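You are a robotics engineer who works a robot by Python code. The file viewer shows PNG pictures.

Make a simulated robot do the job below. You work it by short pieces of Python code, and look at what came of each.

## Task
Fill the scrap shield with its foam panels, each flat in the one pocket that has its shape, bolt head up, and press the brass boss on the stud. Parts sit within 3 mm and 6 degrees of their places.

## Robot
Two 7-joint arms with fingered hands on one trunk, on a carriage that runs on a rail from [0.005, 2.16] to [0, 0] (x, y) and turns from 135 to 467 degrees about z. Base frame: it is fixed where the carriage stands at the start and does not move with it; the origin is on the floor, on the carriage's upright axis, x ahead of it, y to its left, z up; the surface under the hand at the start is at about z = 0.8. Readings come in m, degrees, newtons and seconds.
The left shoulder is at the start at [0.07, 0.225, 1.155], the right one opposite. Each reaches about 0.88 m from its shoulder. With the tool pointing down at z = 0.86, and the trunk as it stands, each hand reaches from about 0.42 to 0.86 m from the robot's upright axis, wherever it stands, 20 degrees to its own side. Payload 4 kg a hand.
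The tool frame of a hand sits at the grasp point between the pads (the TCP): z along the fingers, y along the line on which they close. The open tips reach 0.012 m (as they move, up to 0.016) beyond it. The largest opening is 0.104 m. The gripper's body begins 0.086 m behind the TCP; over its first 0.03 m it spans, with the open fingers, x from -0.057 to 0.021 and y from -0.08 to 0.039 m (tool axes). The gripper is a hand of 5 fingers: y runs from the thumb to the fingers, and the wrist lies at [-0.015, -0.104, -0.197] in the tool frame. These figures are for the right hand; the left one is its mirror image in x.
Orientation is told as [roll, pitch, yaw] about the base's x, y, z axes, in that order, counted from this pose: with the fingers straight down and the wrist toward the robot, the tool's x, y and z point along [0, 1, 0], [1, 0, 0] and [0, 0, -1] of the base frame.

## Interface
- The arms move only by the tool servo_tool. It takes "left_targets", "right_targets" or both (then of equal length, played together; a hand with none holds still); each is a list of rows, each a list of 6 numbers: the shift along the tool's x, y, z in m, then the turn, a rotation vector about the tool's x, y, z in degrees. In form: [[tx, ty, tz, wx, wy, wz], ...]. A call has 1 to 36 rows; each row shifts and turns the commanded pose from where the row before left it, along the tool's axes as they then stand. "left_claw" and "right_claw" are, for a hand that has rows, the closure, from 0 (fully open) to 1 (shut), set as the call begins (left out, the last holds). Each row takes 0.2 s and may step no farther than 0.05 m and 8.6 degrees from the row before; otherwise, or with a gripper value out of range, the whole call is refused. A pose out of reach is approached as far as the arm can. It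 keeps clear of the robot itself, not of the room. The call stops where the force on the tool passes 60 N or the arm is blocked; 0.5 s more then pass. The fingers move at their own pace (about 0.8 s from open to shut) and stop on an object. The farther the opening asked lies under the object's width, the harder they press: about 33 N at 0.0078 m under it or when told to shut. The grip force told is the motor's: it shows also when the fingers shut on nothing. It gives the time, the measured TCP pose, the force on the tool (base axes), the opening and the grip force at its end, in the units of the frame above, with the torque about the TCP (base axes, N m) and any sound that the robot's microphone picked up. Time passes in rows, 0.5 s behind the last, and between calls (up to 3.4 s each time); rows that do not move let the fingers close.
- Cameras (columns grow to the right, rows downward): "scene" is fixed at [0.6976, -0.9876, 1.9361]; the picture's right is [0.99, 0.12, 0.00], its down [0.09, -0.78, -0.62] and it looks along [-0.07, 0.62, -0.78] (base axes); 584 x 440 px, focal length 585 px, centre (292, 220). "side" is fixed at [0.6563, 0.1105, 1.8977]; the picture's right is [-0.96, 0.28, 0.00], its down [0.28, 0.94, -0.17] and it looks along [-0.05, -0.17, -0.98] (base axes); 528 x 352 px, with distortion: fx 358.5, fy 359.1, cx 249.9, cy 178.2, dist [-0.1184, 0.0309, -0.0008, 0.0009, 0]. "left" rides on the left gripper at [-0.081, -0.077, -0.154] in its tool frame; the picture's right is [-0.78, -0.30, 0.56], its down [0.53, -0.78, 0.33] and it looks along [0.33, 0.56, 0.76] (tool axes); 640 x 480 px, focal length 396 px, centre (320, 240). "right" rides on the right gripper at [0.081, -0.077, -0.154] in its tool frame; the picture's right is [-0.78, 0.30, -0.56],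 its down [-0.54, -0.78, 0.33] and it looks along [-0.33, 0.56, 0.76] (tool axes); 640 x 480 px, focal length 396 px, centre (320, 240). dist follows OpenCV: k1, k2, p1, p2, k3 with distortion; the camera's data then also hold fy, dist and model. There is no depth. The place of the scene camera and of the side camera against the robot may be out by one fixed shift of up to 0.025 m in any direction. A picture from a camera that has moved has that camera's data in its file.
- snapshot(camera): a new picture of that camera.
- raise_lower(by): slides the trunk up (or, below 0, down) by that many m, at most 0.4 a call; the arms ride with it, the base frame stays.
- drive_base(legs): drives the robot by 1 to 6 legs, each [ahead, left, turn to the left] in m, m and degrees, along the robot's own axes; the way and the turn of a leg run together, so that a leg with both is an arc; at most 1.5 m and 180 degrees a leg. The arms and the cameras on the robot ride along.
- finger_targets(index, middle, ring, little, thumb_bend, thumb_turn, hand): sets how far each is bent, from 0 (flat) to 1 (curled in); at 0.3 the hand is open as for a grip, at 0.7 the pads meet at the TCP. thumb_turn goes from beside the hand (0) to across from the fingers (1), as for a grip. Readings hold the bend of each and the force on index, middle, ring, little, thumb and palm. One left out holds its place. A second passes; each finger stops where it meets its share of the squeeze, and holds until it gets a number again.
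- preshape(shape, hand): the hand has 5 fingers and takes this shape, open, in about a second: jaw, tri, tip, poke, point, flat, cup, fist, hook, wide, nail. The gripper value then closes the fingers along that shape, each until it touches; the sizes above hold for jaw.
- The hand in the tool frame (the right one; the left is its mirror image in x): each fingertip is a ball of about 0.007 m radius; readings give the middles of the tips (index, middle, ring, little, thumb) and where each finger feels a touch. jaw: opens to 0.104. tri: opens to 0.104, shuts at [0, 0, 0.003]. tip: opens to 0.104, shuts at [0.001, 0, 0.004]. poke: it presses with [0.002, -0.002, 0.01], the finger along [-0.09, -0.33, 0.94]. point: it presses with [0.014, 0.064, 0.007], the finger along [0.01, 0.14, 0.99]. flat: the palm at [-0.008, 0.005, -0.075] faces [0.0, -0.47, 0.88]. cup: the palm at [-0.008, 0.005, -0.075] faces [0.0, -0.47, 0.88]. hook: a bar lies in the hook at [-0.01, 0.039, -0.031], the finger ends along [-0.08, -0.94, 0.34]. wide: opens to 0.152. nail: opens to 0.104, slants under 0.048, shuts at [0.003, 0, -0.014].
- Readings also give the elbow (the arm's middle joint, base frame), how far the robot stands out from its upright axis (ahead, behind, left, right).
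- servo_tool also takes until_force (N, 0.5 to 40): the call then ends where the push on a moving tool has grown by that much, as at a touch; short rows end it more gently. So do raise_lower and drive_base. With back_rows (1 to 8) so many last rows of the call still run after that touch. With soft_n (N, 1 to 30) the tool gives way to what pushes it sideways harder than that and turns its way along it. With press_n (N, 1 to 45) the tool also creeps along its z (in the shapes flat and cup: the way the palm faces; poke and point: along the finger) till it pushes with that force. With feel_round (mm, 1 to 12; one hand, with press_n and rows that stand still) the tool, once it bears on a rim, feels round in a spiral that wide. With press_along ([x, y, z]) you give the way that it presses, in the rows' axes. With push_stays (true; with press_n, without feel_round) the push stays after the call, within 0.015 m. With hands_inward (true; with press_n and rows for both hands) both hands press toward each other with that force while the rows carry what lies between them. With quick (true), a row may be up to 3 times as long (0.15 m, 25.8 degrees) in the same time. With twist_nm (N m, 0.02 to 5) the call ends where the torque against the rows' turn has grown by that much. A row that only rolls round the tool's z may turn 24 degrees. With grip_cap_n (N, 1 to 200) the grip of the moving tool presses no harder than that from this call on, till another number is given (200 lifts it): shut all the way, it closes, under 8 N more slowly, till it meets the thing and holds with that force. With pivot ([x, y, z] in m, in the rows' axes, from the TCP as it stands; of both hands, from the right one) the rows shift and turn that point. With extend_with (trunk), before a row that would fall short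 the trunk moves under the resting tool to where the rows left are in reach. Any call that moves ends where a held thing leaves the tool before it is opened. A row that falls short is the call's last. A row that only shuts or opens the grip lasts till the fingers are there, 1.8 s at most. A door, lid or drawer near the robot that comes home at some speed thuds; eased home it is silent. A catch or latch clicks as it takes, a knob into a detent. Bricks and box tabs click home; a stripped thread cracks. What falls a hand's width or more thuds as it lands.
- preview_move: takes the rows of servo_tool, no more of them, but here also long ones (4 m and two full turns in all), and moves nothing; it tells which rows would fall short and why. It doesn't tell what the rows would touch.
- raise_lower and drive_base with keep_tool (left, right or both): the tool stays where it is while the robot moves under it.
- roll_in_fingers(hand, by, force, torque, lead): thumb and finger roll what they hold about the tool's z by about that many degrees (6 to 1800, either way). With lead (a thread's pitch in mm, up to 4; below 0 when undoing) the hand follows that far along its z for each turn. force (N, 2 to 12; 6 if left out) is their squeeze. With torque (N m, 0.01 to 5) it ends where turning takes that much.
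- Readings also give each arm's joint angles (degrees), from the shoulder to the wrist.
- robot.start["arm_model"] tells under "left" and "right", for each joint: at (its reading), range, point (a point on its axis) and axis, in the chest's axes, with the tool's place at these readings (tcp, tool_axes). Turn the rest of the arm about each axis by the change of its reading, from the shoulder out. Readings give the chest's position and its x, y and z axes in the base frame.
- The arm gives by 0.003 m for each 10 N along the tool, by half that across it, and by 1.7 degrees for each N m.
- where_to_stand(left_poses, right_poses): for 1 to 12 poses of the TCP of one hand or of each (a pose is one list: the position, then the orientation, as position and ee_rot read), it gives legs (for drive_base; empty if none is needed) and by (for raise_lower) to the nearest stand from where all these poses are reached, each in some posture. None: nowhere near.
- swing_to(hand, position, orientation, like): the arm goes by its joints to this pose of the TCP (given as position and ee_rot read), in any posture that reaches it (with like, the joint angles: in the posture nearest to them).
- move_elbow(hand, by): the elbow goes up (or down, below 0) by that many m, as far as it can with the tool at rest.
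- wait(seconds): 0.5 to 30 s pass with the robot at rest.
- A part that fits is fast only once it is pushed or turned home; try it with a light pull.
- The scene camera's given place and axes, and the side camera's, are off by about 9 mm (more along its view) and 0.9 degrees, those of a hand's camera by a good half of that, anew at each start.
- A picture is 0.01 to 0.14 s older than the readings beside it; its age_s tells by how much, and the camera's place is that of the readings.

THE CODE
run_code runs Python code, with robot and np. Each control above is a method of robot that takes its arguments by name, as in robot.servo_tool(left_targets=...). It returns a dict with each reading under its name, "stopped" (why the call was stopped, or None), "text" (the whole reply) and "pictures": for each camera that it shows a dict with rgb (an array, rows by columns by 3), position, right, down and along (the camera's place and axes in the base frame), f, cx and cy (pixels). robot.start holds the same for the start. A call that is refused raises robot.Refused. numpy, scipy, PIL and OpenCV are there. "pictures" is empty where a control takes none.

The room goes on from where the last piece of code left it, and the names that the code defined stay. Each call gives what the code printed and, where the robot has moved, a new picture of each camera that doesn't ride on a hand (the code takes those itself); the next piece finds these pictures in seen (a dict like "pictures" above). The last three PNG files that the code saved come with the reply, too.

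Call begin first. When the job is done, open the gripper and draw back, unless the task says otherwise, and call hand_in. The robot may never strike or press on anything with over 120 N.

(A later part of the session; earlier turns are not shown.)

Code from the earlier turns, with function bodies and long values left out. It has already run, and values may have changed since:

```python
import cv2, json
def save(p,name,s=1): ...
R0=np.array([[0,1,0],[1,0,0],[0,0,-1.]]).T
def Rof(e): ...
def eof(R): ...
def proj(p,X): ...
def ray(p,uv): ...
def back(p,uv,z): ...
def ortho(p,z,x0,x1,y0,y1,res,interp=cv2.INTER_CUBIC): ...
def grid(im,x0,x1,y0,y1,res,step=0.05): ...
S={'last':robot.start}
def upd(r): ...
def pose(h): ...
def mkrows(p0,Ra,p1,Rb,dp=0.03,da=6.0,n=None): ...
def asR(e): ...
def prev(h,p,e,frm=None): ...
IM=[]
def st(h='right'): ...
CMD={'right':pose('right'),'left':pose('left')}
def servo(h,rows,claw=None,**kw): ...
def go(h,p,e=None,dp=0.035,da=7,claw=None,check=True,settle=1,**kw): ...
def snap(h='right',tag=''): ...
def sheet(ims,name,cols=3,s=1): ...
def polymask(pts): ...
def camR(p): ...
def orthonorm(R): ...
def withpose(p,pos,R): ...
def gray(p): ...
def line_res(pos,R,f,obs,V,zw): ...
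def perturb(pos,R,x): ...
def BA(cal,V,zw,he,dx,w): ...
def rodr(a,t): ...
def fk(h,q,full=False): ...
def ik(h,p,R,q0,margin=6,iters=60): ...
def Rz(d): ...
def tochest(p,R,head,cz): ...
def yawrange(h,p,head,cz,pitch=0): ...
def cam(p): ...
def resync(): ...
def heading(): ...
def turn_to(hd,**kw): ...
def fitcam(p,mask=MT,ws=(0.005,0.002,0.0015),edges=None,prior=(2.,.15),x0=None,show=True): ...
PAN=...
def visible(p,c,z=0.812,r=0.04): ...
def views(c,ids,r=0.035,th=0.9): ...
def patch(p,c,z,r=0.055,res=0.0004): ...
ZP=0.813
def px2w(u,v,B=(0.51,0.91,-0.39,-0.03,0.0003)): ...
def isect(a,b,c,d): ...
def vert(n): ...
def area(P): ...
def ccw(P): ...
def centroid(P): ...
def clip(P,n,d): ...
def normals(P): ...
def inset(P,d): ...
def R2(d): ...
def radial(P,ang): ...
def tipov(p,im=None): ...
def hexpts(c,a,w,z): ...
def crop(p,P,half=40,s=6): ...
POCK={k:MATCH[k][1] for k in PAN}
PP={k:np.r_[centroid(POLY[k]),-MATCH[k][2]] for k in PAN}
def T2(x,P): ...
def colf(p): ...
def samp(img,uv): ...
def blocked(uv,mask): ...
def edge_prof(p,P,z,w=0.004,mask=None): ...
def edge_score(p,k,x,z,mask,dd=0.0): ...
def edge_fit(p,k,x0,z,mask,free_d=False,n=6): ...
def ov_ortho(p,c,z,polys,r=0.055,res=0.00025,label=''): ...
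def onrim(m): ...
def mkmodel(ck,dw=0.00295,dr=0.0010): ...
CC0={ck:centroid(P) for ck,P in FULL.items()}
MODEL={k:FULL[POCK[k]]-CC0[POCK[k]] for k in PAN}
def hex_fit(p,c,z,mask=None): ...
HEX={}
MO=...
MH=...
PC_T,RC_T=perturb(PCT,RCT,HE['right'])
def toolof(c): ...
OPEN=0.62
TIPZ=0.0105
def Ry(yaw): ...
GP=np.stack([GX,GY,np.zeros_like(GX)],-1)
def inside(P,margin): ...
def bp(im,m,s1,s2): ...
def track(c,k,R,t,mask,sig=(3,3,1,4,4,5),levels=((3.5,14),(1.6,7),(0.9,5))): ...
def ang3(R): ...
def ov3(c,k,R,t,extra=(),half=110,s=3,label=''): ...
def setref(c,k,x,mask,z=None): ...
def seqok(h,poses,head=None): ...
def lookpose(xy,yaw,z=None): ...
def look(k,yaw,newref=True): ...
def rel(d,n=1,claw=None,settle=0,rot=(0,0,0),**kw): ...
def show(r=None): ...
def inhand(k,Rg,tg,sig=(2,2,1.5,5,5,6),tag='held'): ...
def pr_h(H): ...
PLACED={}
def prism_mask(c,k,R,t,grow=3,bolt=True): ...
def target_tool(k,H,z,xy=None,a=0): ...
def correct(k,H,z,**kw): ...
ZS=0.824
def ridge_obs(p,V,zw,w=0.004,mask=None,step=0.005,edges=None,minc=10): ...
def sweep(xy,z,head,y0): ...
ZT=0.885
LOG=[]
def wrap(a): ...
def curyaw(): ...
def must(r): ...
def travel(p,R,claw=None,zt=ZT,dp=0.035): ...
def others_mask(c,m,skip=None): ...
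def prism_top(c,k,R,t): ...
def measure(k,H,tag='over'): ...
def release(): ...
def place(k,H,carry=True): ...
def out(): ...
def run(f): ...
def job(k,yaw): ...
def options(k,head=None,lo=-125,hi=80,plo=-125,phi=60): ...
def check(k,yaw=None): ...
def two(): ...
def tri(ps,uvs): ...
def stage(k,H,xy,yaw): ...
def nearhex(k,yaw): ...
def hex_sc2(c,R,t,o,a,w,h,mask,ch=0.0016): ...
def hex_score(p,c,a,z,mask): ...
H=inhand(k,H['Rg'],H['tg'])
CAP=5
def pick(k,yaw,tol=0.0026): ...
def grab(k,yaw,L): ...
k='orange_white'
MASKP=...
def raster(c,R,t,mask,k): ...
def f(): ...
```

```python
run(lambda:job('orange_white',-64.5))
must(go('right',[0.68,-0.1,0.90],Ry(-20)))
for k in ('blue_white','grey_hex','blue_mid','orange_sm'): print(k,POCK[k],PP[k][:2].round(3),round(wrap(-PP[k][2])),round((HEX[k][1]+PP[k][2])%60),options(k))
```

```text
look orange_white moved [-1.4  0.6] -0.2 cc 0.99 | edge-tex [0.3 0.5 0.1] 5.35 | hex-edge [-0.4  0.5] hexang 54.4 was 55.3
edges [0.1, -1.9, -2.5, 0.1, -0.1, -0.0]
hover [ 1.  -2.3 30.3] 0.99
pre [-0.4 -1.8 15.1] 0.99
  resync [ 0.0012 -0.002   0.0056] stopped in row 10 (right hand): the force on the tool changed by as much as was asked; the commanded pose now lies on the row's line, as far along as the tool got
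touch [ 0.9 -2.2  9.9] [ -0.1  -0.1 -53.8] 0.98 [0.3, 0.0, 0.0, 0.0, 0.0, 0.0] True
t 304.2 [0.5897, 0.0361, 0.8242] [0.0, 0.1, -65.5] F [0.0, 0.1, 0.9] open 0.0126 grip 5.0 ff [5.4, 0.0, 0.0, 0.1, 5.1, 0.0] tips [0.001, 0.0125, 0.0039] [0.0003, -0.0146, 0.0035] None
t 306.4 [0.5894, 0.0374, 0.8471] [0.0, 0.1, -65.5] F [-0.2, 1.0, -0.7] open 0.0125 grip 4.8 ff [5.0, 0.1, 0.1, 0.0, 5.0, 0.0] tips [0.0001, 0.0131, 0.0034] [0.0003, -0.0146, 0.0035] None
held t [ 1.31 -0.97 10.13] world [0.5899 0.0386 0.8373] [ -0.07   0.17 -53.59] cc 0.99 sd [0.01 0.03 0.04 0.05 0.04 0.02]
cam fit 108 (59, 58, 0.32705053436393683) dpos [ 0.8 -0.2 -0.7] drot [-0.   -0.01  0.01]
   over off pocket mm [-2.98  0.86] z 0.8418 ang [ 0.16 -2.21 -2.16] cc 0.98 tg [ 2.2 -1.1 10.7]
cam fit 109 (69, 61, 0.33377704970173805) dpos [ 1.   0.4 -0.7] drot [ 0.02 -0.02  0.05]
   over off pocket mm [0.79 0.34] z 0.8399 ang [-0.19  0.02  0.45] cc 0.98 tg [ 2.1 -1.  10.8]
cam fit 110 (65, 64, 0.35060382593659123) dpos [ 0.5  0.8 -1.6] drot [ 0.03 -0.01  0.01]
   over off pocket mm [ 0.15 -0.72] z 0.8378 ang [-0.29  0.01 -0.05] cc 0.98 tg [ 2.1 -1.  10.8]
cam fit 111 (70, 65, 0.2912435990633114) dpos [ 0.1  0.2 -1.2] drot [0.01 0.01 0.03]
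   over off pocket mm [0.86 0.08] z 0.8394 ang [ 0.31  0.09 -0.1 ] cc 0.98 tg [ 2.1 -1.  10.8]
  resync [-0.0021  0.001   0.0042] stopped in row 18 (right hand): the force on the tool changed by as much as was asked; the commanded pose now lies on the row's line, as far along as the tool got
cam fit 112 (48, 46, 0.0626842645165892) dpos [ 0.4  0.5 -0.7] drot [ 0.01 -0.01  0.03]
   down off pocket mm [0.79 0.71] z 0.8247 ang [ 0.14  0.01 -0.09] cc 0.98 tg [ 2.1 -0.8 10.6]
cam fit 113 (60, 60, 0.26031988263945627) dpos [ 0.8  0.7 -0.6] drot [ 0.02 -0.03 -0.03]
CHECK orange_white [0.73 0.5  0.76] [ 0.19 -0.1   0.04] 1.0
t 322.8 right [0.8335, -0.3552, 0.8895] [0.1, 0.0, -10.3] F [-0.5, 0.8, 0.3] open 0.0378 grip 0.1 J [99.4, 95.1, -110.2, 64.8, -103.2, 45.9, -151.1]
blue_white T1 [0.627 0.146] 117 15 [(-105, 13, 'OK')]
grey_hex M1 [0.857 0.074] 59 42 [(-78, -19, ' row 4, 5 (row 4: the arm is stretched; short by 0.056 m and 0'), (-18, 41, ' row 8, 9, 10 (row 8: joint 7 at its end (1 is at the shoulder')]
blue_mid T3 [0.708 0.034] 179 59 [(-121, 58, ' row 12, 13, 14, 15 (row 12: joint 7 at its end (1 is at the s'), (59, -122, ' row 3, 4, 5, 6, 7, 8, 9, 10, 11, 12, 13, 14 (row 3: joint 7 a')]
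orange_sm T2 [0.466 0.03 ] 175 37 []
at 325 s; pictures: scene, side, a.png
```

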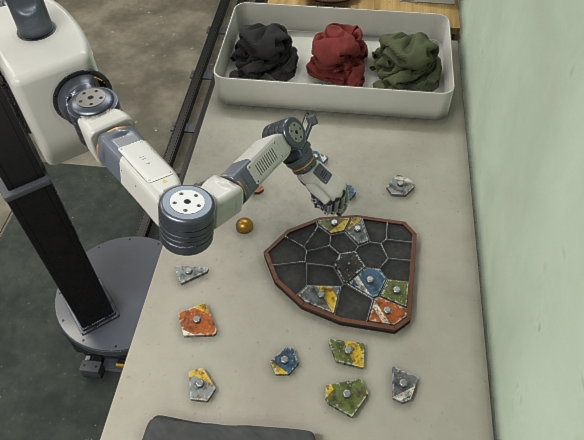

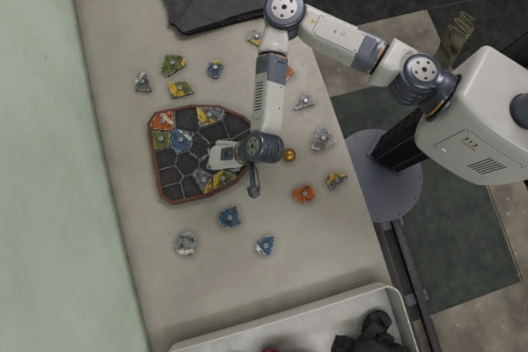

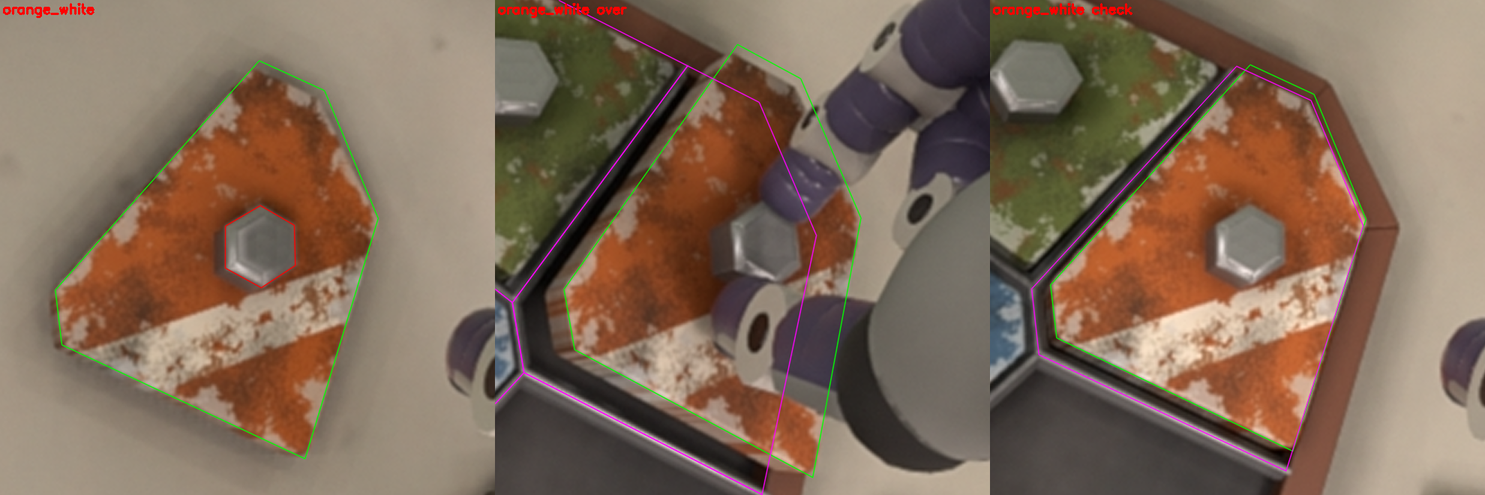

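```python
run(lambda:job('blue_white',-105))
```

```text
look blue_white moved [-0.4  1.1] 0.1 cc 0.97 | edge-tex [ 0.6 -0.  -0.2] 5.99 | hex-edge [-0.2 -0.4] hexang 14.1 was 15.5
edges [-0.0, -0.7, 0.1, -0.0, 0.1]
hover [-2.  -2.6 31.3] 0.99
pre [ 1.2 -0.6 15.5] 0.97
pre [ 0.1 -0.1 15.4] 0.97
  resync [ 0.0013 -0.0004  0.0066] stopped in row 10 (right hand): the force on the tool changed by as much as was asked; the commanded pose now lies on the row's line, as far along as the tool got
touch [ 0.3 -0.1 11.3] [  -0.3   -0.7 -117.1] 0.97 [0.2, 0.1, 0.1, 0.1, 0.0, 0.0] True
t 339.6 [0.627, 0.1474, 0.8241] [0.1, -0.1, -105.8] F [-0.4, -0.4, 0.8] open 0.0104 grip 4.8 ff [6.0, 0.0, 0.0, 0.1, 5.2, 0.0] tips [0.001, 0.014, 0.0043] [0.0008, -0.0153, 0.0027] None
!!! grip doubtful
t 339.6 [0.627, 0.1474, 0.8241] [0.1, -0.1, -105.8] F [-0.4, -0.4, 0.8] open 0.0104 grip 4.8 ff [6.0, 0.0, 0.0, 0.1, 5.2, 0.0] tips [0.001, 0.014, 0.0043] [0.0008, -0.0153, 0.0027] None
t 339.6 right [0.627, 0.1474, 0.8241] [0.1, -0.1, -105.8] F [-0.4, -0.4, 0.8] open 0.0104 grip 4.8 J [86.5, 25.9, -114.5, 57.4, -80.5, 103.5, -3.3]
at 340 s; pictures: scene, side, a.png
```

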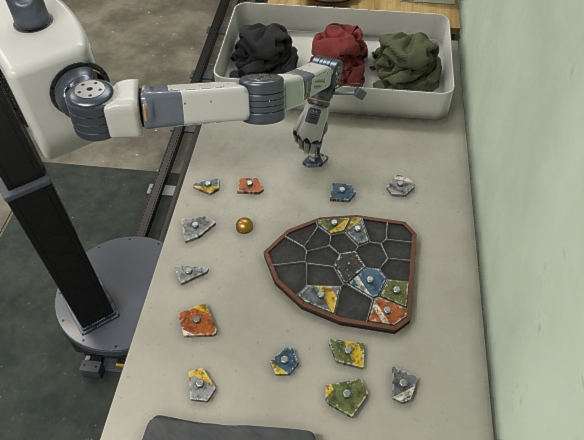

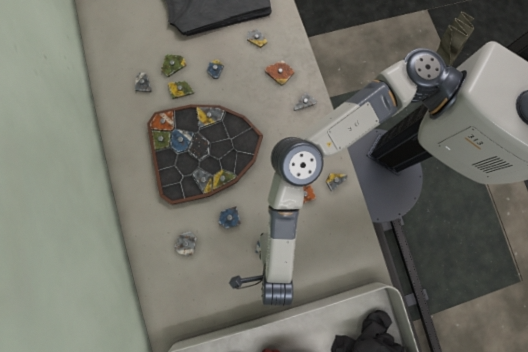

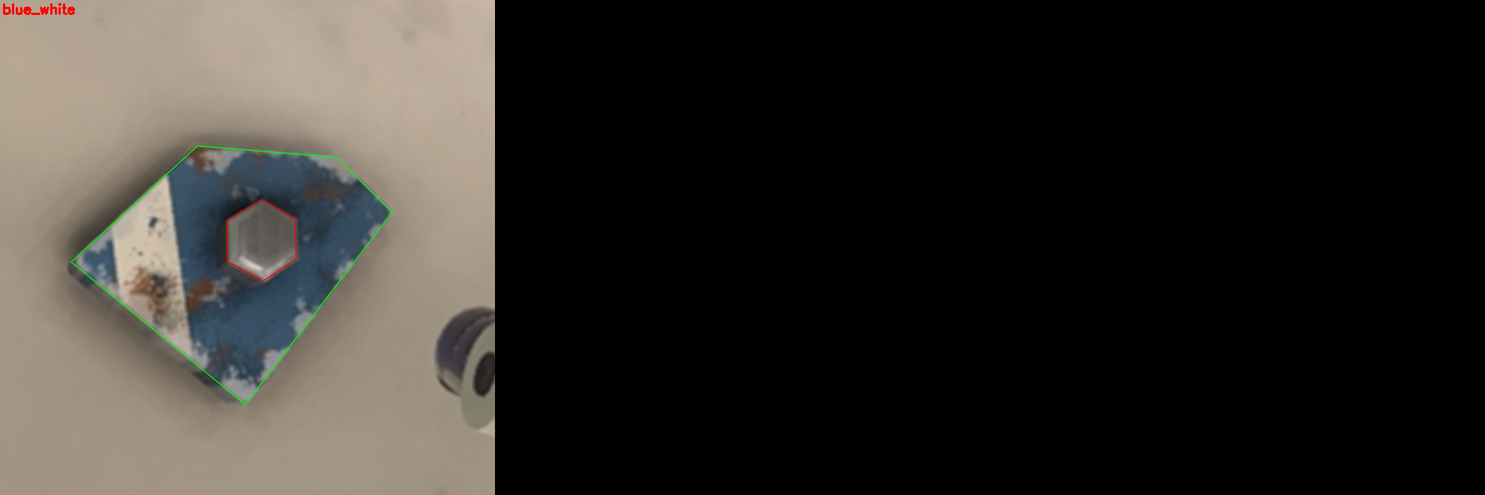

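```python
k='blue_white'
p1=snap('right','grip'); print(S['last']['right_bend'])
release()
upd(robot.preshape(shape='nail',hand='right')); show()
must(rel([0,0,0],3,claw=0.76)); show(); p2=snap('right','nail open'); print(S['last']['right_bend'])
must(rel([0,0,0],3,claw=0.87)); show(); p3=snap('right','nail 87')
must(rel([0,0,0],3,claw=0.76))
g=[p for p in IM if p['tag']=='held']
ims=[cv2.resize(p['rgb'][200:460,230:490],None,fx=2.5,fy=2.5,interpolation=cv2.INTER_CUBIC) for p in (g[0],p1,p2,p3)]
sheet(ims,'a.png',2)
```

```text
[0.64, 0.99, 1.0, 1.0, 0.66, 1.0]
t 343.5 [0.6279, 0.1482, 0.8536] [0.1, 0.0, -105.8] F [-0.1, -0.2, -0.5] open 0.0982 grip 0.1 ff [0.0, 0.0, 0.1, 0.1, 0.1, 0.0] tips [-0.0001, 0.0574, 0.0037] [0.0005, -0.059, 0.0024] None
t 345.8 [0.6279, 0.1482, 0.8536] [0.1, 0.0, -105.8] F [0.2, -0.5, -0.5] open 0.0252 grip 0.0 ff [0.0, 0.0, 0.0, 0.0, 0.0, 0.0] tips [0.0027, 0.02, -0.0144] [0.0022, -0.0196, -0.0149] None
[0.71, 0.93, 0.95, 0.96, 0.5, 1.0]
t 347.2 [0.6279, 0.1482, 0.8536] [0.1, 0.0, -105.8] F [0.8, -0.8, -0.1] open 0.015 grip 0.1 ff [0.0, 0.1, 0.0, 0.0, 0.0, 0.1] tips [0.0026, 0.0137, -0.0138] [0.0016, -0.0148, -0.0147] None
at 348 s; pictures: scene, side, a.png
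```

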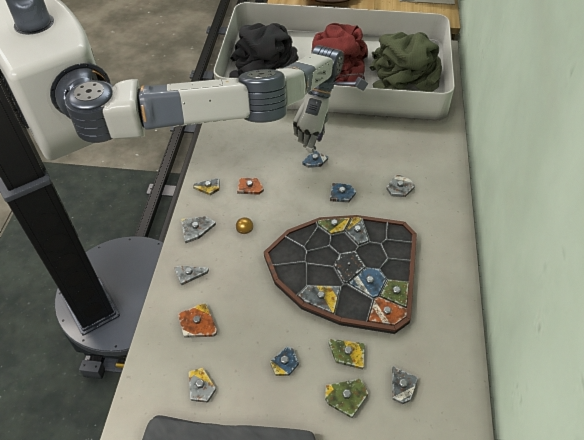

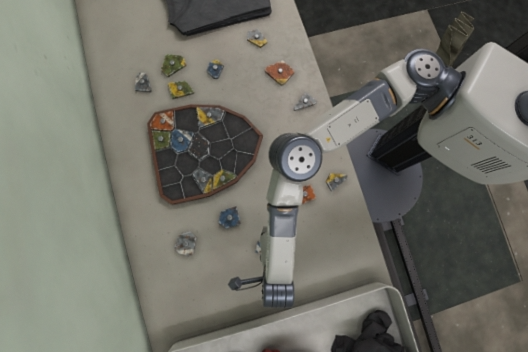

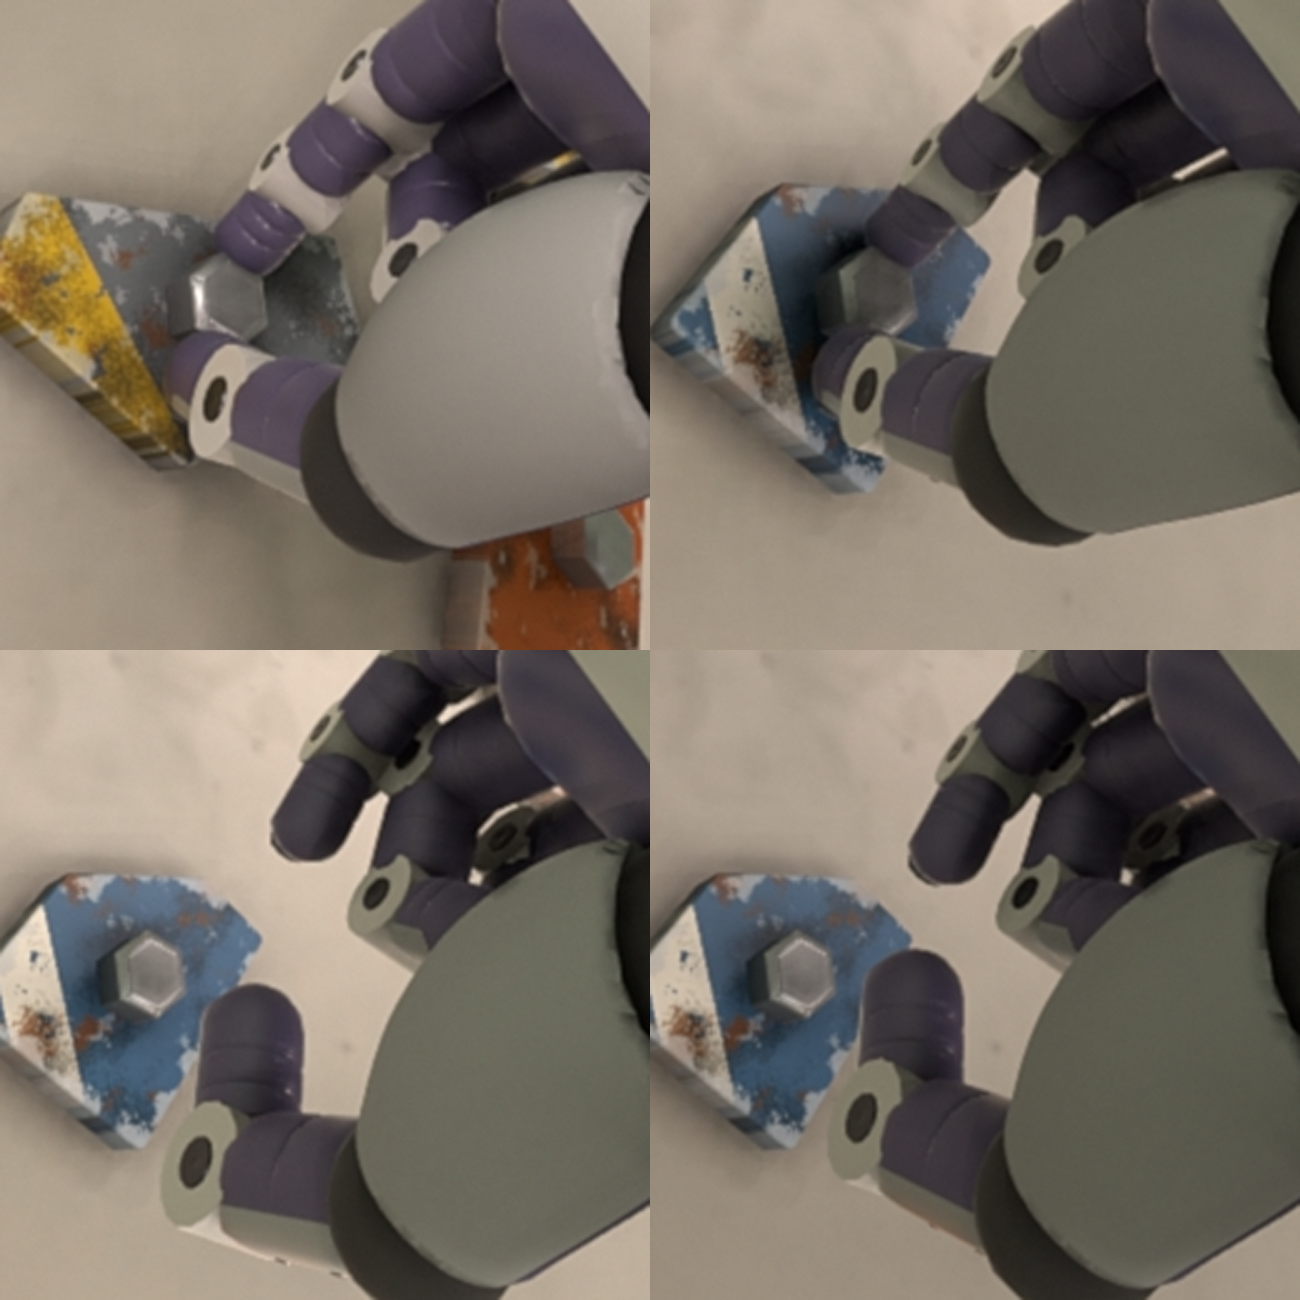

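```python
MH_tip,MO_tip=MH,MO
MH_nail=polymask([(296,380),(310,358),(310,335),(320,318),(328,296),(327,278),(340,236),(362,210),(378,188),(445,146),(500,141),(640,203),(640,480),(395,480),(362,448),(302,420)])
MO_nail=polymask([(283,410),(303,378),(305,352),(316,332),(340,332),(355,345),(368,318),(364,296),(368,272),(352,288),(335,280),(335,255),(350,215),(378,180),(445,146),(500,141),(640,203),(640,480),(345,480),(288,456)])
def setshape(s):
    global MH,MO,TIPZ,WANT,DZ
    if s=='nail': MH,MO,TIPZ,WANT,DZ=MH_nail,MO_nail,-0.0075,np.array([0.0025,-0.0005,0]),-0.018
    else: MH,MO,TIPZ,WANT,DZ=MH_tip,MO_tip,0.0105,np.array([0.0002,-0.001,0]),0.0
setshape('nail')
def grab(k,yaw,L):
    bo=np.r_[R2(-L['x'][2])@(L['hc']-L['x'][:2]),0]; HEX[k]=(bo[:2],(L['ha']-L['x'][2])%60)
    yaw=yaw+(L['ha']-yaw+30)%60-30; Rt=Ry(yaw); want=WANT
    must(go('right',np.r_[L['hc'],ZP+TIPZ+0.020]-Rt@want,Rt,dp=0.02,settle=1))
    must(rel([0,0,0],3,claw=0.76))
    c=cam(snap('right','hover')); R,t,cc,sd=track(c,k,Rz(PP[k][2]),np.r_[PP[k][:2],ZP],MO|MH,sig=(3,3,1,1,1,5)); tp,Rt=toolof(c); tg=Rt.T@(t+R@bo-tp)
    d=tg-want-[0,0,TIPZ]; print('hover',(tg*1e3).round(1),round(cc,2))
    if cc<0.75 or np.hypot(*d[:2])>0.004 or abs(d[2]-0.02)>0.004: raise RuntimeError('hover doubtful')
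    must(rel([d[0],d[1],0.007],2)); must(rel([0,0,d[2]-0.007-0.0045],3,settle=1))
    for it in range(3):
        c=cam(snap('right','pregrip')); tp,Rt2=toolof(c); R2_,t2,cc,sd=track(c,k,R,t,MO|MH,sig=(3,3,2,1,1,5)); tg=Rt2.T@(t2+R2_@bo-tp); print('pre',(tg*1e3).round(1),round(cc,2))
        if cc<0.7: raise RuntimeError('pregrip doubtful')
        d=tg-want
        if it==2 or (abs(d[0])<0.0008 and abs(d[1])<0.0015): break
        must(rel([0.8*d[0],0.6*d[1],0],1,settle=2))
    dz=tg[2]-TIPZ+0.005; r=rel([0,0,dz],int(dz/0.0007),until_force=2.5)
    c=cam(snap('right','touch')); tp,Rt2=toolof(c); R2_,t2,cc,sd=track(c,k,R,t,MO|MH,sig=(3,3,2,2,2,5)); tg=Rt2.T@(t2+R2_@bo-tp); print('touch',(tg*1e3).round(1),ang3(R2_).round(1),round(cc,2),S['last']['right_finger forces'],bool(r['stopped']))
    if abs(tg[2]-TIPZ)>0.0028: raise RuntimeError('touch doubtful')
    must(rel([0,0,0],1,claw=1.0,grip_cap_n=CAP)); r=must(rel([0,0,0],3)); show()
    if not(0.008<r['right_opening']<0.019 and r['right_grip_force']>2.5): raise RuntimeError('grip doubtful')
    must(rel([0,0,-0.004],3)); must(rel([0,0,-0.012],3,settle=2)); show()
    H=inhand(k,Rt2.T@R2_,np.array([tg[0],-0.0012,tg[2]])-Rt2.T@R2_@bo); pr_h(H); S['H']=H
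    if H['cc']<0.7 or abs(ang3(H['R'])[:2]).max()>5 or H['t'][2]<ZP+0.011 or H['tg'][2]>tg[2]+0.0015:
        LOG.append(ov3(H['c'],k,H['R'],H['t'])); raise RuntimeError('hold doubtful')
    return H
def f():
    H=pick(k,-105.8); LOG.append(ov3(H['c'],k,H['R'],H['t']))
    for y in (-45,-100,-60):
        must(go('right',CMD['right'][0],Ry(y),da=6,settle=2)); H=inhand(k,H['Rg'],H['tg']); pr_h(H); print(ang3(R0@H['Rg']).round(2)); S['H']=H
    show()
run(f)
```

```text
look blue_white moved [0.2 1. ] 0.5 cc 1.0 | edge-tex [-0.  -0.1  0.2] 6.02 | hex-edge [-0.  -0.2] hexang 15.0 was 14.6
edges [-0.1, -0.9, 0.1, -0.0, 0.1]
hover [ 3.4 -0.4 12.4] 0.99
pre [ 1.9 -0.8 -3. ] 0.97
  resync [ 0.0008 -0.0004  0.0036] stopped in row 12 (right hand): the force on the tool changed by as much as was asked; the commanded pose now lies on the row's line, as far along as the tool got
touch [ 2.1 -0.7 -8. ] [  -0.5   -0.5 -116.6] 0.96 [1.8, 0.0, 0.0, 0.0, 0.1, 0.1] True
t 361.1 [0.6263, 0.1479, 0.804] [0.2, -0.2, -105.4] F [-1.3, 0.8, 2.0] open 0.0131 grip 5.2 ff [6.1, 0.0, 0.1, 0.0, 5.4, 0.0] tips [0.0042, 0.013, -0.013] [0.003, -0.0153, -0.0151] None
t 363.1 [0.6257, 0.1483, 0.8209] [0.2, -0.1, -105.4] F [-0.9, 0.1, 0.8] open 0.0133 grip 5.2 ff [5.6, 0.0, 0.0, 0.1, 5.7, 0.0] tips [0.0027, 0.0133, -0.0135] [0.003, -0.0153, -0.0151] None
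held t [ 2.28 -1.67 -8.55] world [0.6263 0.1481 0.8291] [  -1.06    0.5  -115.77] cc 0.95 sd [0.17 0.14 0.26 0.23 0.25 0.12]
held t [ 2.34 -1.78 -8.68] world [0.6253 0.1502 0.8279] [ -1.16   0.91 -55.3 ] cc 0.98 sd [0.02 0.11 0.14 0.14 0.1  0.06]
[ -1.16   0.52 -10.55]
held t [ 2.34 -1.73 -8.56] world [0.6277 0.1486 0.8286] [  -1.3     0.88 -110.35] cc 0.96 sd [0.16 0.15 0.27 0.24 0.24 0.11]
[ -1.13   0.6  -10.48]
held t [ 2.43 -1.87 -8.75] world [0.6271 0.1501 0.8283] [ -1.01   0.88 -70.59] cc 0.98 sd [0.02 0.12 0.15 0.15 0.11 0.06]
[ -1.05   0.71 -10.55]
t 370.3 [0.6257, 0.1485, 0.8204] [0.0, 0.2, -60.0] F [0.3, 0.2, -0.5] open 0.0134 grip 5.0 ff [5.5, 0.0, 0.0, 0.1, 5.6, 0.0] tips [0.0027, 0.0133, -0.0135] [0.003, -0.0153, -0.0151] None
t 370.3 right [0.6257, 0.1485, 0.8204] [0.0, 0.2, -60.0] F [0.3, 0.2, -0.5] open 0.0134 grip 5.0 J [95.9, 30.9, -123.7, 82.5, -98.2, 92.8, -27.3]
at 370 s; pictures: scene, side, a.png
```

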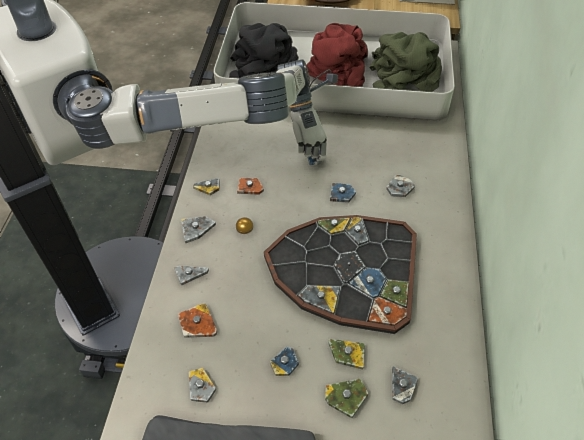

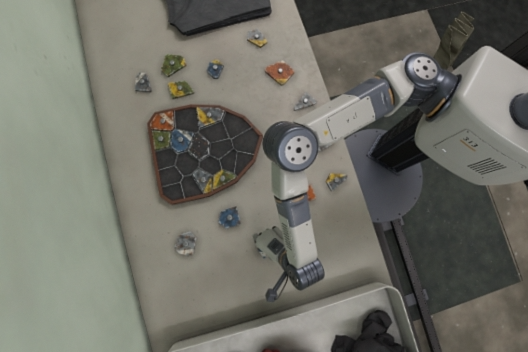

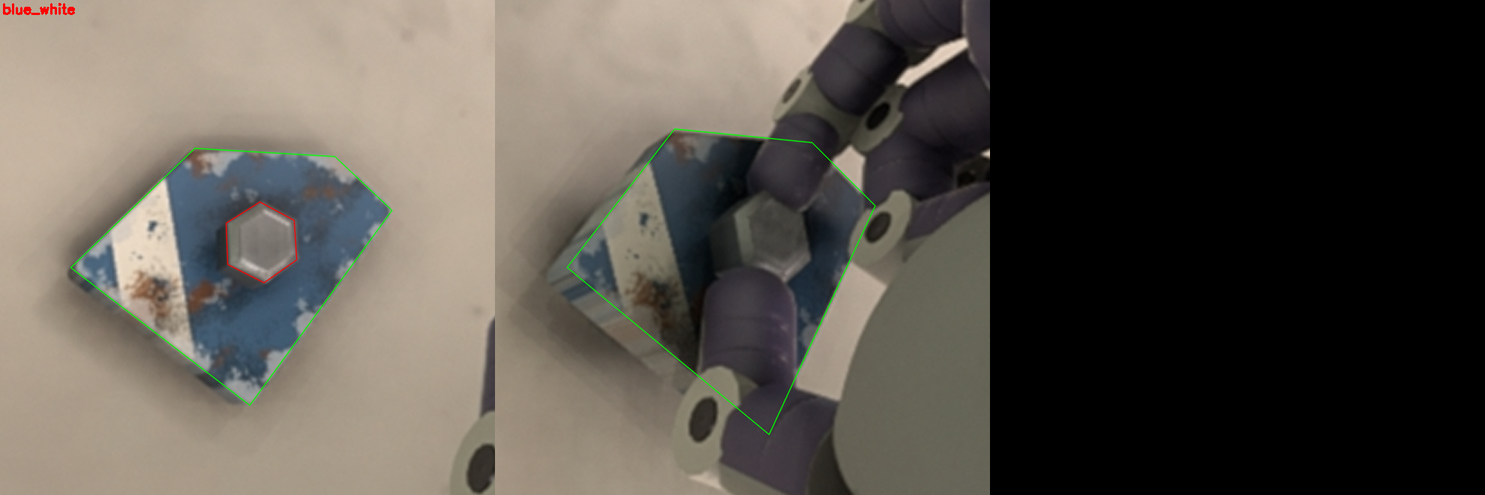

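```python
MH_nail=MH_nail&~polymask([(354,290),(364,276),(372,268),(378,280),(369,300),(372,316),(382,322),(370,345),(365,366),(354,362),(354,322)]); setshape('nail')
H=inhand(k,S['H']['Rg'],S['H']['tg']); pr_h(H); S['H']=H
q=withpose(H['c'],PC_T,RC_T)
for uv in ((309,382),(347,242)):
    d=ray(q,np.array(uv,float))
    for xx in (0.009,0.012): print(uv,(PC_T+d*(xx-PC_T[0])/d[0]).round(4))
im=H['c']['rgb'].copy(); im[MH]=im[MH]//2+np.uint8([0,60,0]); save(im[180:460,220:460],'b.png',3)
```

```text
held t [ 2.46 -1.91 -8.92] world [0.6271 0.1502 0.8285] [ -1.37   0.94 -70.62] cc 0.89 sd [0.02 0.09 0.12 0.11 0.08 0.04]
(309, 382) [ 0.009  -0.0366 -0.0211]
(309, 382) [ 0.012  -0.0383 -0.0265]
(347, 242) [ 0.009   0.03   -0.0148]
(347, 242) [ 0.012   0.0254 -0.0205]
at 370 s; pictures: b.png
```

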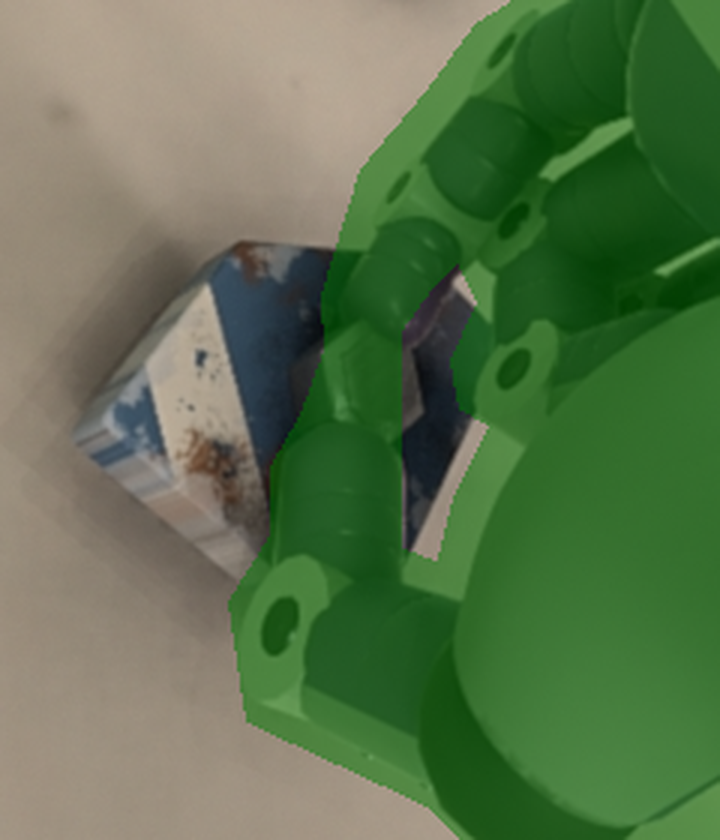

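```python
MH_nail=MH_nail|polymask([(350,302),(350,280),(370,260),(376,270),(362,296)])|polymask([(350,320),(357,320),(357,368),(350,368)]); setshape('nail')
STUD=np.array([0.741,-0.201])
def knuckle_gap(k,yaw,xy=None,others=None):
    xy=CC0[POCK[k]] if xy is None else xy; Rt=Ry(yaw)[:2,:2]; g=(9,'')
    for kk in (PLACED if others is None else others):
        if kk==k: continue
        d=Rt.T@(CC0[POCK[kk]]-xy); gap=np.hypot(d[0],d[1]-np.clip(d[1],-0.046,0.034))-0.019
        g=min(g,(round(float(gap*1e3),1)/1e3,kk))
    return round(g[0]*1e3,1),g[1]
def place(k,H,carry=True):
    p1,R1=target_tool(k,H,0.846); g=knuckle_gap(k,eof(R1)[2]); print('knuckle gap',g,'yaw',eof(R1).round(1))
    if DZ and g[0]<1.5: raise RuntimeError('knuckle')
    if carry: travel(p1,R1,dp=0.03,zt=ZT+DZ)
    H=measure(k,H)
    for i in range(3):
        if H['cc']<0.7 or np.hypot(*H['e'])>5: LOG.append(H['im']); raise RuntimeError('over doubtful')
        must(correct(k,H,0.8395)); H=measure(k,H)
        if np.hypot(*H['e'])<0.8 and abs(ang3(H['R'])[2])<0.6: break
    LOG.append(H['im']); S['H']=H
    dz=H['t'][2]-ZS; d=H['Rt'].T@np.r_[-0.5e-3*H['e'],-(dz+0.006)]
    r=rel(d,int((dz+0.006)/0.001),until_force=3)
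    H=measure(k,H,'down'); S['H']=H
    if not r['stopped'] or H['t'][2]>ZS+0.0025 or abs(ang3(H['R'])[:2]).max()>2.5: LOG.append(H['im']); raise RuntimeError('not down')
    release(); check(k)
def release():
    must(rel([0,0,0],1,claw=0.78)); must(rel([0,0,0],1)); must(rel([0,0,-0.03],4))
H=inhand(k,S['H']['Rg'],S['H']['tg']); pr_h(H); S['H']=H
run(lambda:place(k,H))
```

```text
held t [ 2.51 -1.96 -8.87] world [0.6271 0.1502 0.8284] [ -0.88   1.   -70.59] cc 0.98 sd [0.02 0.09 0.11 0.1  0.07 0.04]
knuckle gap (35.7, 'gy_long') yaw [ 0.8 -1.  10.5]
cam fit 132 (17, 17, 0.08229975153035095) dpos [-0.   0.1 -0.2] drot [0.   0.   0.01]
   over off pocket mm [-0.57  1.98] z 0.8427 ang [0.13 0.45 0.5 ] cc 0.98 tg [ 2.8 -2.1 -8.9]
cam fit 133 (15, 15, 0.14866943100952215) dpos [-0.5  0.8 -0.8] drot [0.03 0.02 0.02]
   over off pocket mm [-0.71 -0.01] z 0.8404 ang [0.21 0.06 0.01] cc 0.98 tg [ 2.8 -2.1 -8.9]
  resync [-0.001   0.0006  0.0047] stopped in row 19 (right hand): the force on the tool changed by as much as was asked; the commanded pose now lies on the row's line, as far along as the tool got
cam fit 134 (4, 4, 0.05516255063659253) dpos [ 0.1  0.7 -0.4] drot [0.02 0.   0.01]
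   down off pocket mm [-0.42  0.05] z 0.8244 ang [ 0.04 -0.14  0.02] cc 0.98 tg [ 2.7 -2.  -9.2]
cam fit 135 (45, 45, 0.25283630085282127) dpos [-1.5  0.6  0. ] drot [0.02 0.07 0.04]
CHECK blue_white [-0.55  0.21  0.29] [-0.05  0.11  0.06] 0.99
t 384.4 right [0.8699, -0.1219, 0.8885] [0.0, 0.4, 10.3] F [0.4, -0.3, 0.2] open 0.0382 grip 0.0 J [101.3, 74.1, -118.3, 65.8, -97.7, 42.1, -150.0]
at 384 s; pictures: scene, side, a.png
```

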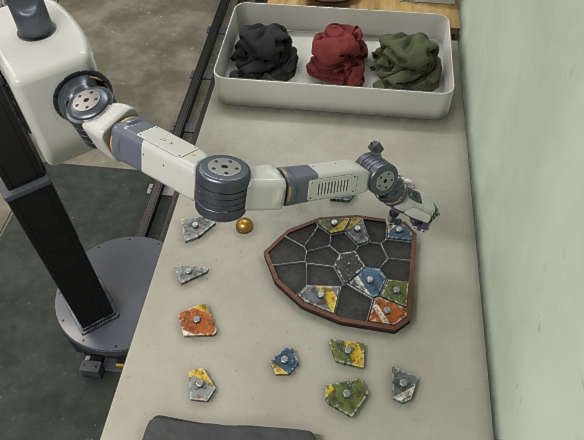

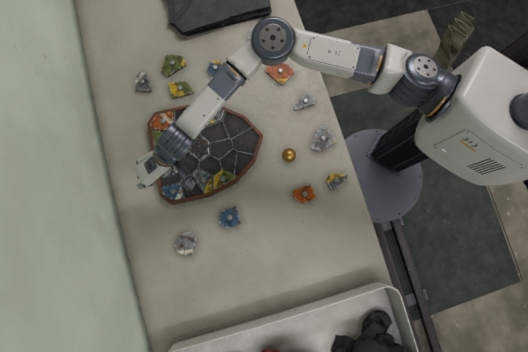

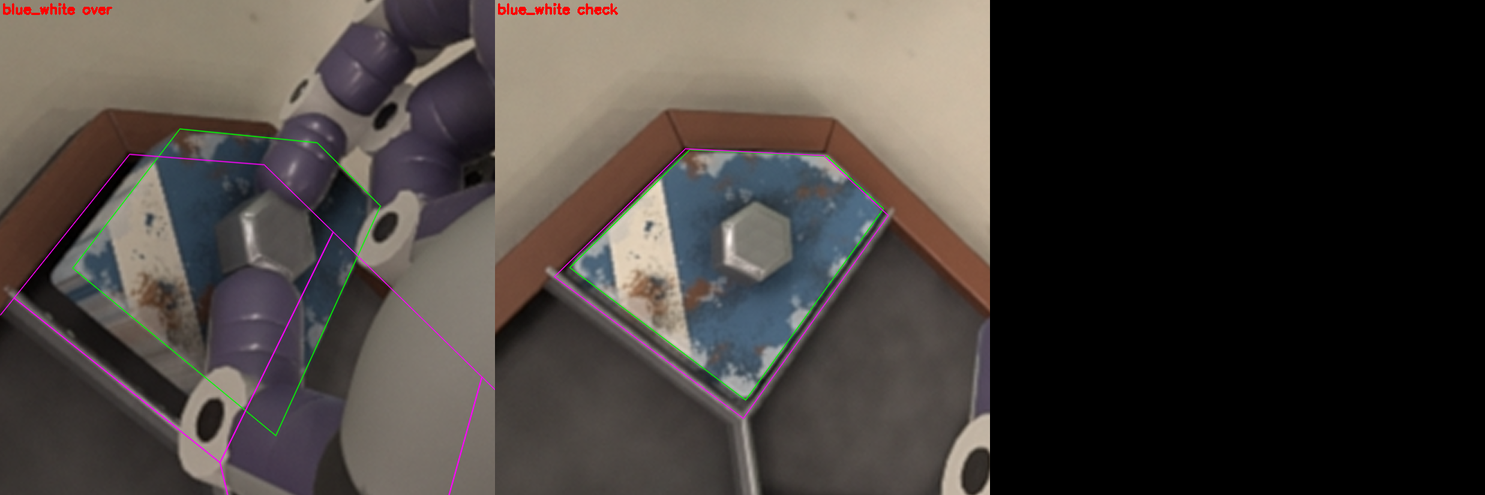

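```python
def stage(k,H,xy,yaw):
    a=wrap(ang3(H['R'])[2]+yaw-curyaw())
    p1,R1=target_tool(k,H,ZP+0.012,np.array(xy),a)
    near=np.linalg.norm(np.array(xy)-H['t'][:2])<0.02
    travel(p1,R1,dp=0.03,zt=(0.85 if near else ZT)+DZ)
    H=inhand(k,H['Rg'],H['tg']); pr_h(H); S['H']=H
    if H['cc']<0.7: raise RuntimeError('lost')
    tp,Rt=toolof(H['c']); r=rel(Rt.T@np.array([0,0,-0.020]),14,until_force=3)
    H=inhand(k,H['Rg'],H['tg']); pr_h(H)
    if not r['stopped'] or abs(H['t'][2]-ZP)>0.003: raise RuntimeError('not on table')
    PP[k]=np.r_[H['t'][:2],ang3(H['R'])[2]]; release(); print('staged',k,PP[k].round(3),'hex',round((HEX[k][1]+PP[k][2])%60,1))
def turnjob(k,y0,y1,xy=None):
    H=pick(k,nearhex(k,y0)); stage(k,H,PP[k][:2] if xy is None else xy,y1)
def finish(k,py):
    py=py+(HEX[k][1]-py+30)%60-30; job(k,wrap(py+PP[k][2]))
def f():
    turnjob('blue_mid',-61,35); finish('blue_mid',-2)
run(f)
```

```text
look blue_mid moved [-2.1  1.8] 0.0 cc 0.97 | edge-tex [0.3 0.1 0.8] 4.92 | hex-edge [ 0.1 -0.2] hexang 58.9 was 59.4
edges [-0.1, -0.5, -0.3, -0.5, -0.4]
hover [ 2.6  0.6 13. ] 0.98
pre [ 3.1 -0.7 -4.6] 0.93
  resync [-0.      0.0013  0.0028] stopped in row 11 (right hand): the force on the tool changed by as much as was asked; the commanded pose now lies on the row's line, as far along as the tool got
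touch [ 2.  -0.7 -8.5] [-5.000e-01  1.000e-01 -1.783e+02] 0.95 [2.3, 0.0, 0.1, 0.0, 0.1, 0.1] True
t 397.5 [0.7041, 0.0345, 0.8046] [-0.4, 0.2, -61.4] F [-1.0, -0.4, 2.3] open 0.0128 grip 5.1 ff [6.3, 0.1, 0.0, 0.1, 6.0, 0.0] tips [0.0028, 0.0136, -0.014] [0.003, -0.015, -0.0147] None
t 399.5 [0.7051, 0.0345, 0.819] [-0.4, 0.3, -61.4] F [0.2, 0.4, 0.1] open 0.0124 grip 4.3 ff [5.0, 0.0, 0.0, 0.1, 5.0, 0.0] tips [0.0033, 0.0126, -0.0133] [0.0037, -0.0155, -0.0152] None
held t [ 2.21 -2.   -8.04] world [0.7068 0.036  0.8273] [  -1.83   -1.06 -177.81] cc 0.91 sd [0.02 0.07 0.09 0.08 0.07 0.04]
held t [ 2.21 -1.99 -7.99] world [0.706  0.0359 0.8246] [ 2.900e-01  8.000e-02 -8.158e+01] cc 0.94 sd [0.06 0.01 0.08 0.06 0.06 0.03]
  resync [-0.     -0.0011  0.0078] stopped in row 12 (right hand): the force on the tool changed by as much as was asked; the commanded pose now lies on the row's line, as far along as the tool got
held t [ 2.23 -2.   -8.34] world [0.706  0.0363 0.8121] [-1.70e-01  1.00e-02 -8.17e+01] cc 0.94 sd [0.06 0.01 0.07 0.05 0.06 0.03]
staged blue_mid [ 7.0600e-01  3.6000e-02 -8.1703e+01] hex 35.3
look blue_mid moved [-1.1 -0.7] 0.2 cc 0.97 | edge-tex [ 0.3  0.3 -0.2] 5.21 | hex-edge [ 0.1 -0.2] hexang 36.0 was 35.6
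edges [-0.3, -0.4, -0.2, -0.5, -0.2]
hover [ 1.4 -2.1 12.1] 0.96
pre [ 2.4 -1.1 -2.8] 0.93
  resync [-0.0004 -0.0003  0.0038] stopped in row 11 (right hand): the force on the tool changed by as much as was asked; the commanded pose now lies on the row's line, as far along as the tool got
touch [ 3.3  0.5 -7.6] [  0.3  -0.5 -81.5] 0.93 [1.2, 0.0, 0.0, 0.0, 0.0, 0.0] True
t 426.8 [0.7013, 0.0362, 0.8043] [0.0, -0.3, -83.8] F [-0.9, 0.3, 1.4] open 0.0129 grip 4.7 ff [5.6, 0.0, 0.1, 0.1, 5.3, 0.1] tips [0.0042, 0.0134, -0.0144] [0.0032, -0.0147, -0.0151] None
t 429.0 [0.7003, 0.0365, 0.8204] [-0.1, -0.2, -83.8] F [1.0, 0.7, 0.1] open 0.0132 grip 5.0 ff [5.0, 0.0, 0.0, 0.0, 5.4, 0.0] tips [0.004, 0.0132, -0.0141] [0.0032, -0.0147, -0.0151] None
held t [ 4.03 -2.21 -8.51] world [0.7059 0.0371 0.8294] [  0.1    1.78 -80.98] cc 0.89 sd [0.05 0.08 0.11 0.09 0.07 0.04]
knuckle gap (27.8, 'blue_big') yaw [-0.1 -2.  -2.9]
cam fit 148 (69, 66, 0.3348195985036799) dpos [ 0.8  0.1 -0.5] drot [ 0.   -0.02  0.04]
   over off pocket mm [1.22 1.82] z 0.8437 ang [ 0.24  0.82 -0.41] cc 0.95 tg [ 4.4 -2.6 -8.3]
cam fit 149 (68, 67, 0.3635952936727113) dpos [ 0.8 -0.1  0.8] drot [-0.   -0.03  0.01]
   over off pocket mm [ 0.3  -0.47] z 0.8398 ang [-0.13 -2.39  2.47] cc 0.95 tg [ 4.4 -2.7 -8.4]
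cam fit 150 (66, 63, 0.35485183330326664) dpos [ 0.2  0.8 -1.4] drot [ 0.04 -0.    0.06]
   over off pocket mm [ 0.15 -0.29] z 0.8401 ang [-0.45 -1.27  1.43] cc 0.95 tg [ 4.3 -2.7 -8.4]
cam fit 151 (66, 65, 0.3100390504326695) dpos [0.2 0.7 0.4] drot [ 0.02 -0.01  0.04]
   over off pocket mm [ 0.21 -0.32] z 0.8398 ang [-0.16 -0.16 -0.14] cc 0.95 tg [ 4.3 -2.7 -8.4]
  resync [ 0.0017 -0.0003  0.0053] stopped in row 18 (right hand): the force on the tool changed by as much as was asked; the commanded pose now lies on the row's line, as far along as the tool got
cam fit 152 (44, 43, 0.360636575717127) dpos [ 0.8  1.4 -0.1] drot [ 0.03 -0.02  0.09]
   down off pocket mm [-0.23 -0.58] z 0.8252 ang [-0.05  0.26 -0.18] cc 0.96 tg [ 4.3 -2.2 -8.1]
cam fit 153 (46, 46, 0.06247005516053117) dpos [1.2 1.5 0.4] drot [ 0.06 -0.05 -0.01]
CHECK blue_mid [-0.17 -0.71  1.17] [ 0.12 -0.07 -0.19] 0.99
t 445.2 right [0.8586, -0.2364, 0.8905] [-0.1, 0.3, -6.1] F [0.0, 0.0, -0.5] open 0.04 grip 0.2 J [97.9, 84.6, -112.5, 68.1, -107.8, 46.4, -138.4]
at 445 s; pictures: scene, side, a.png
```

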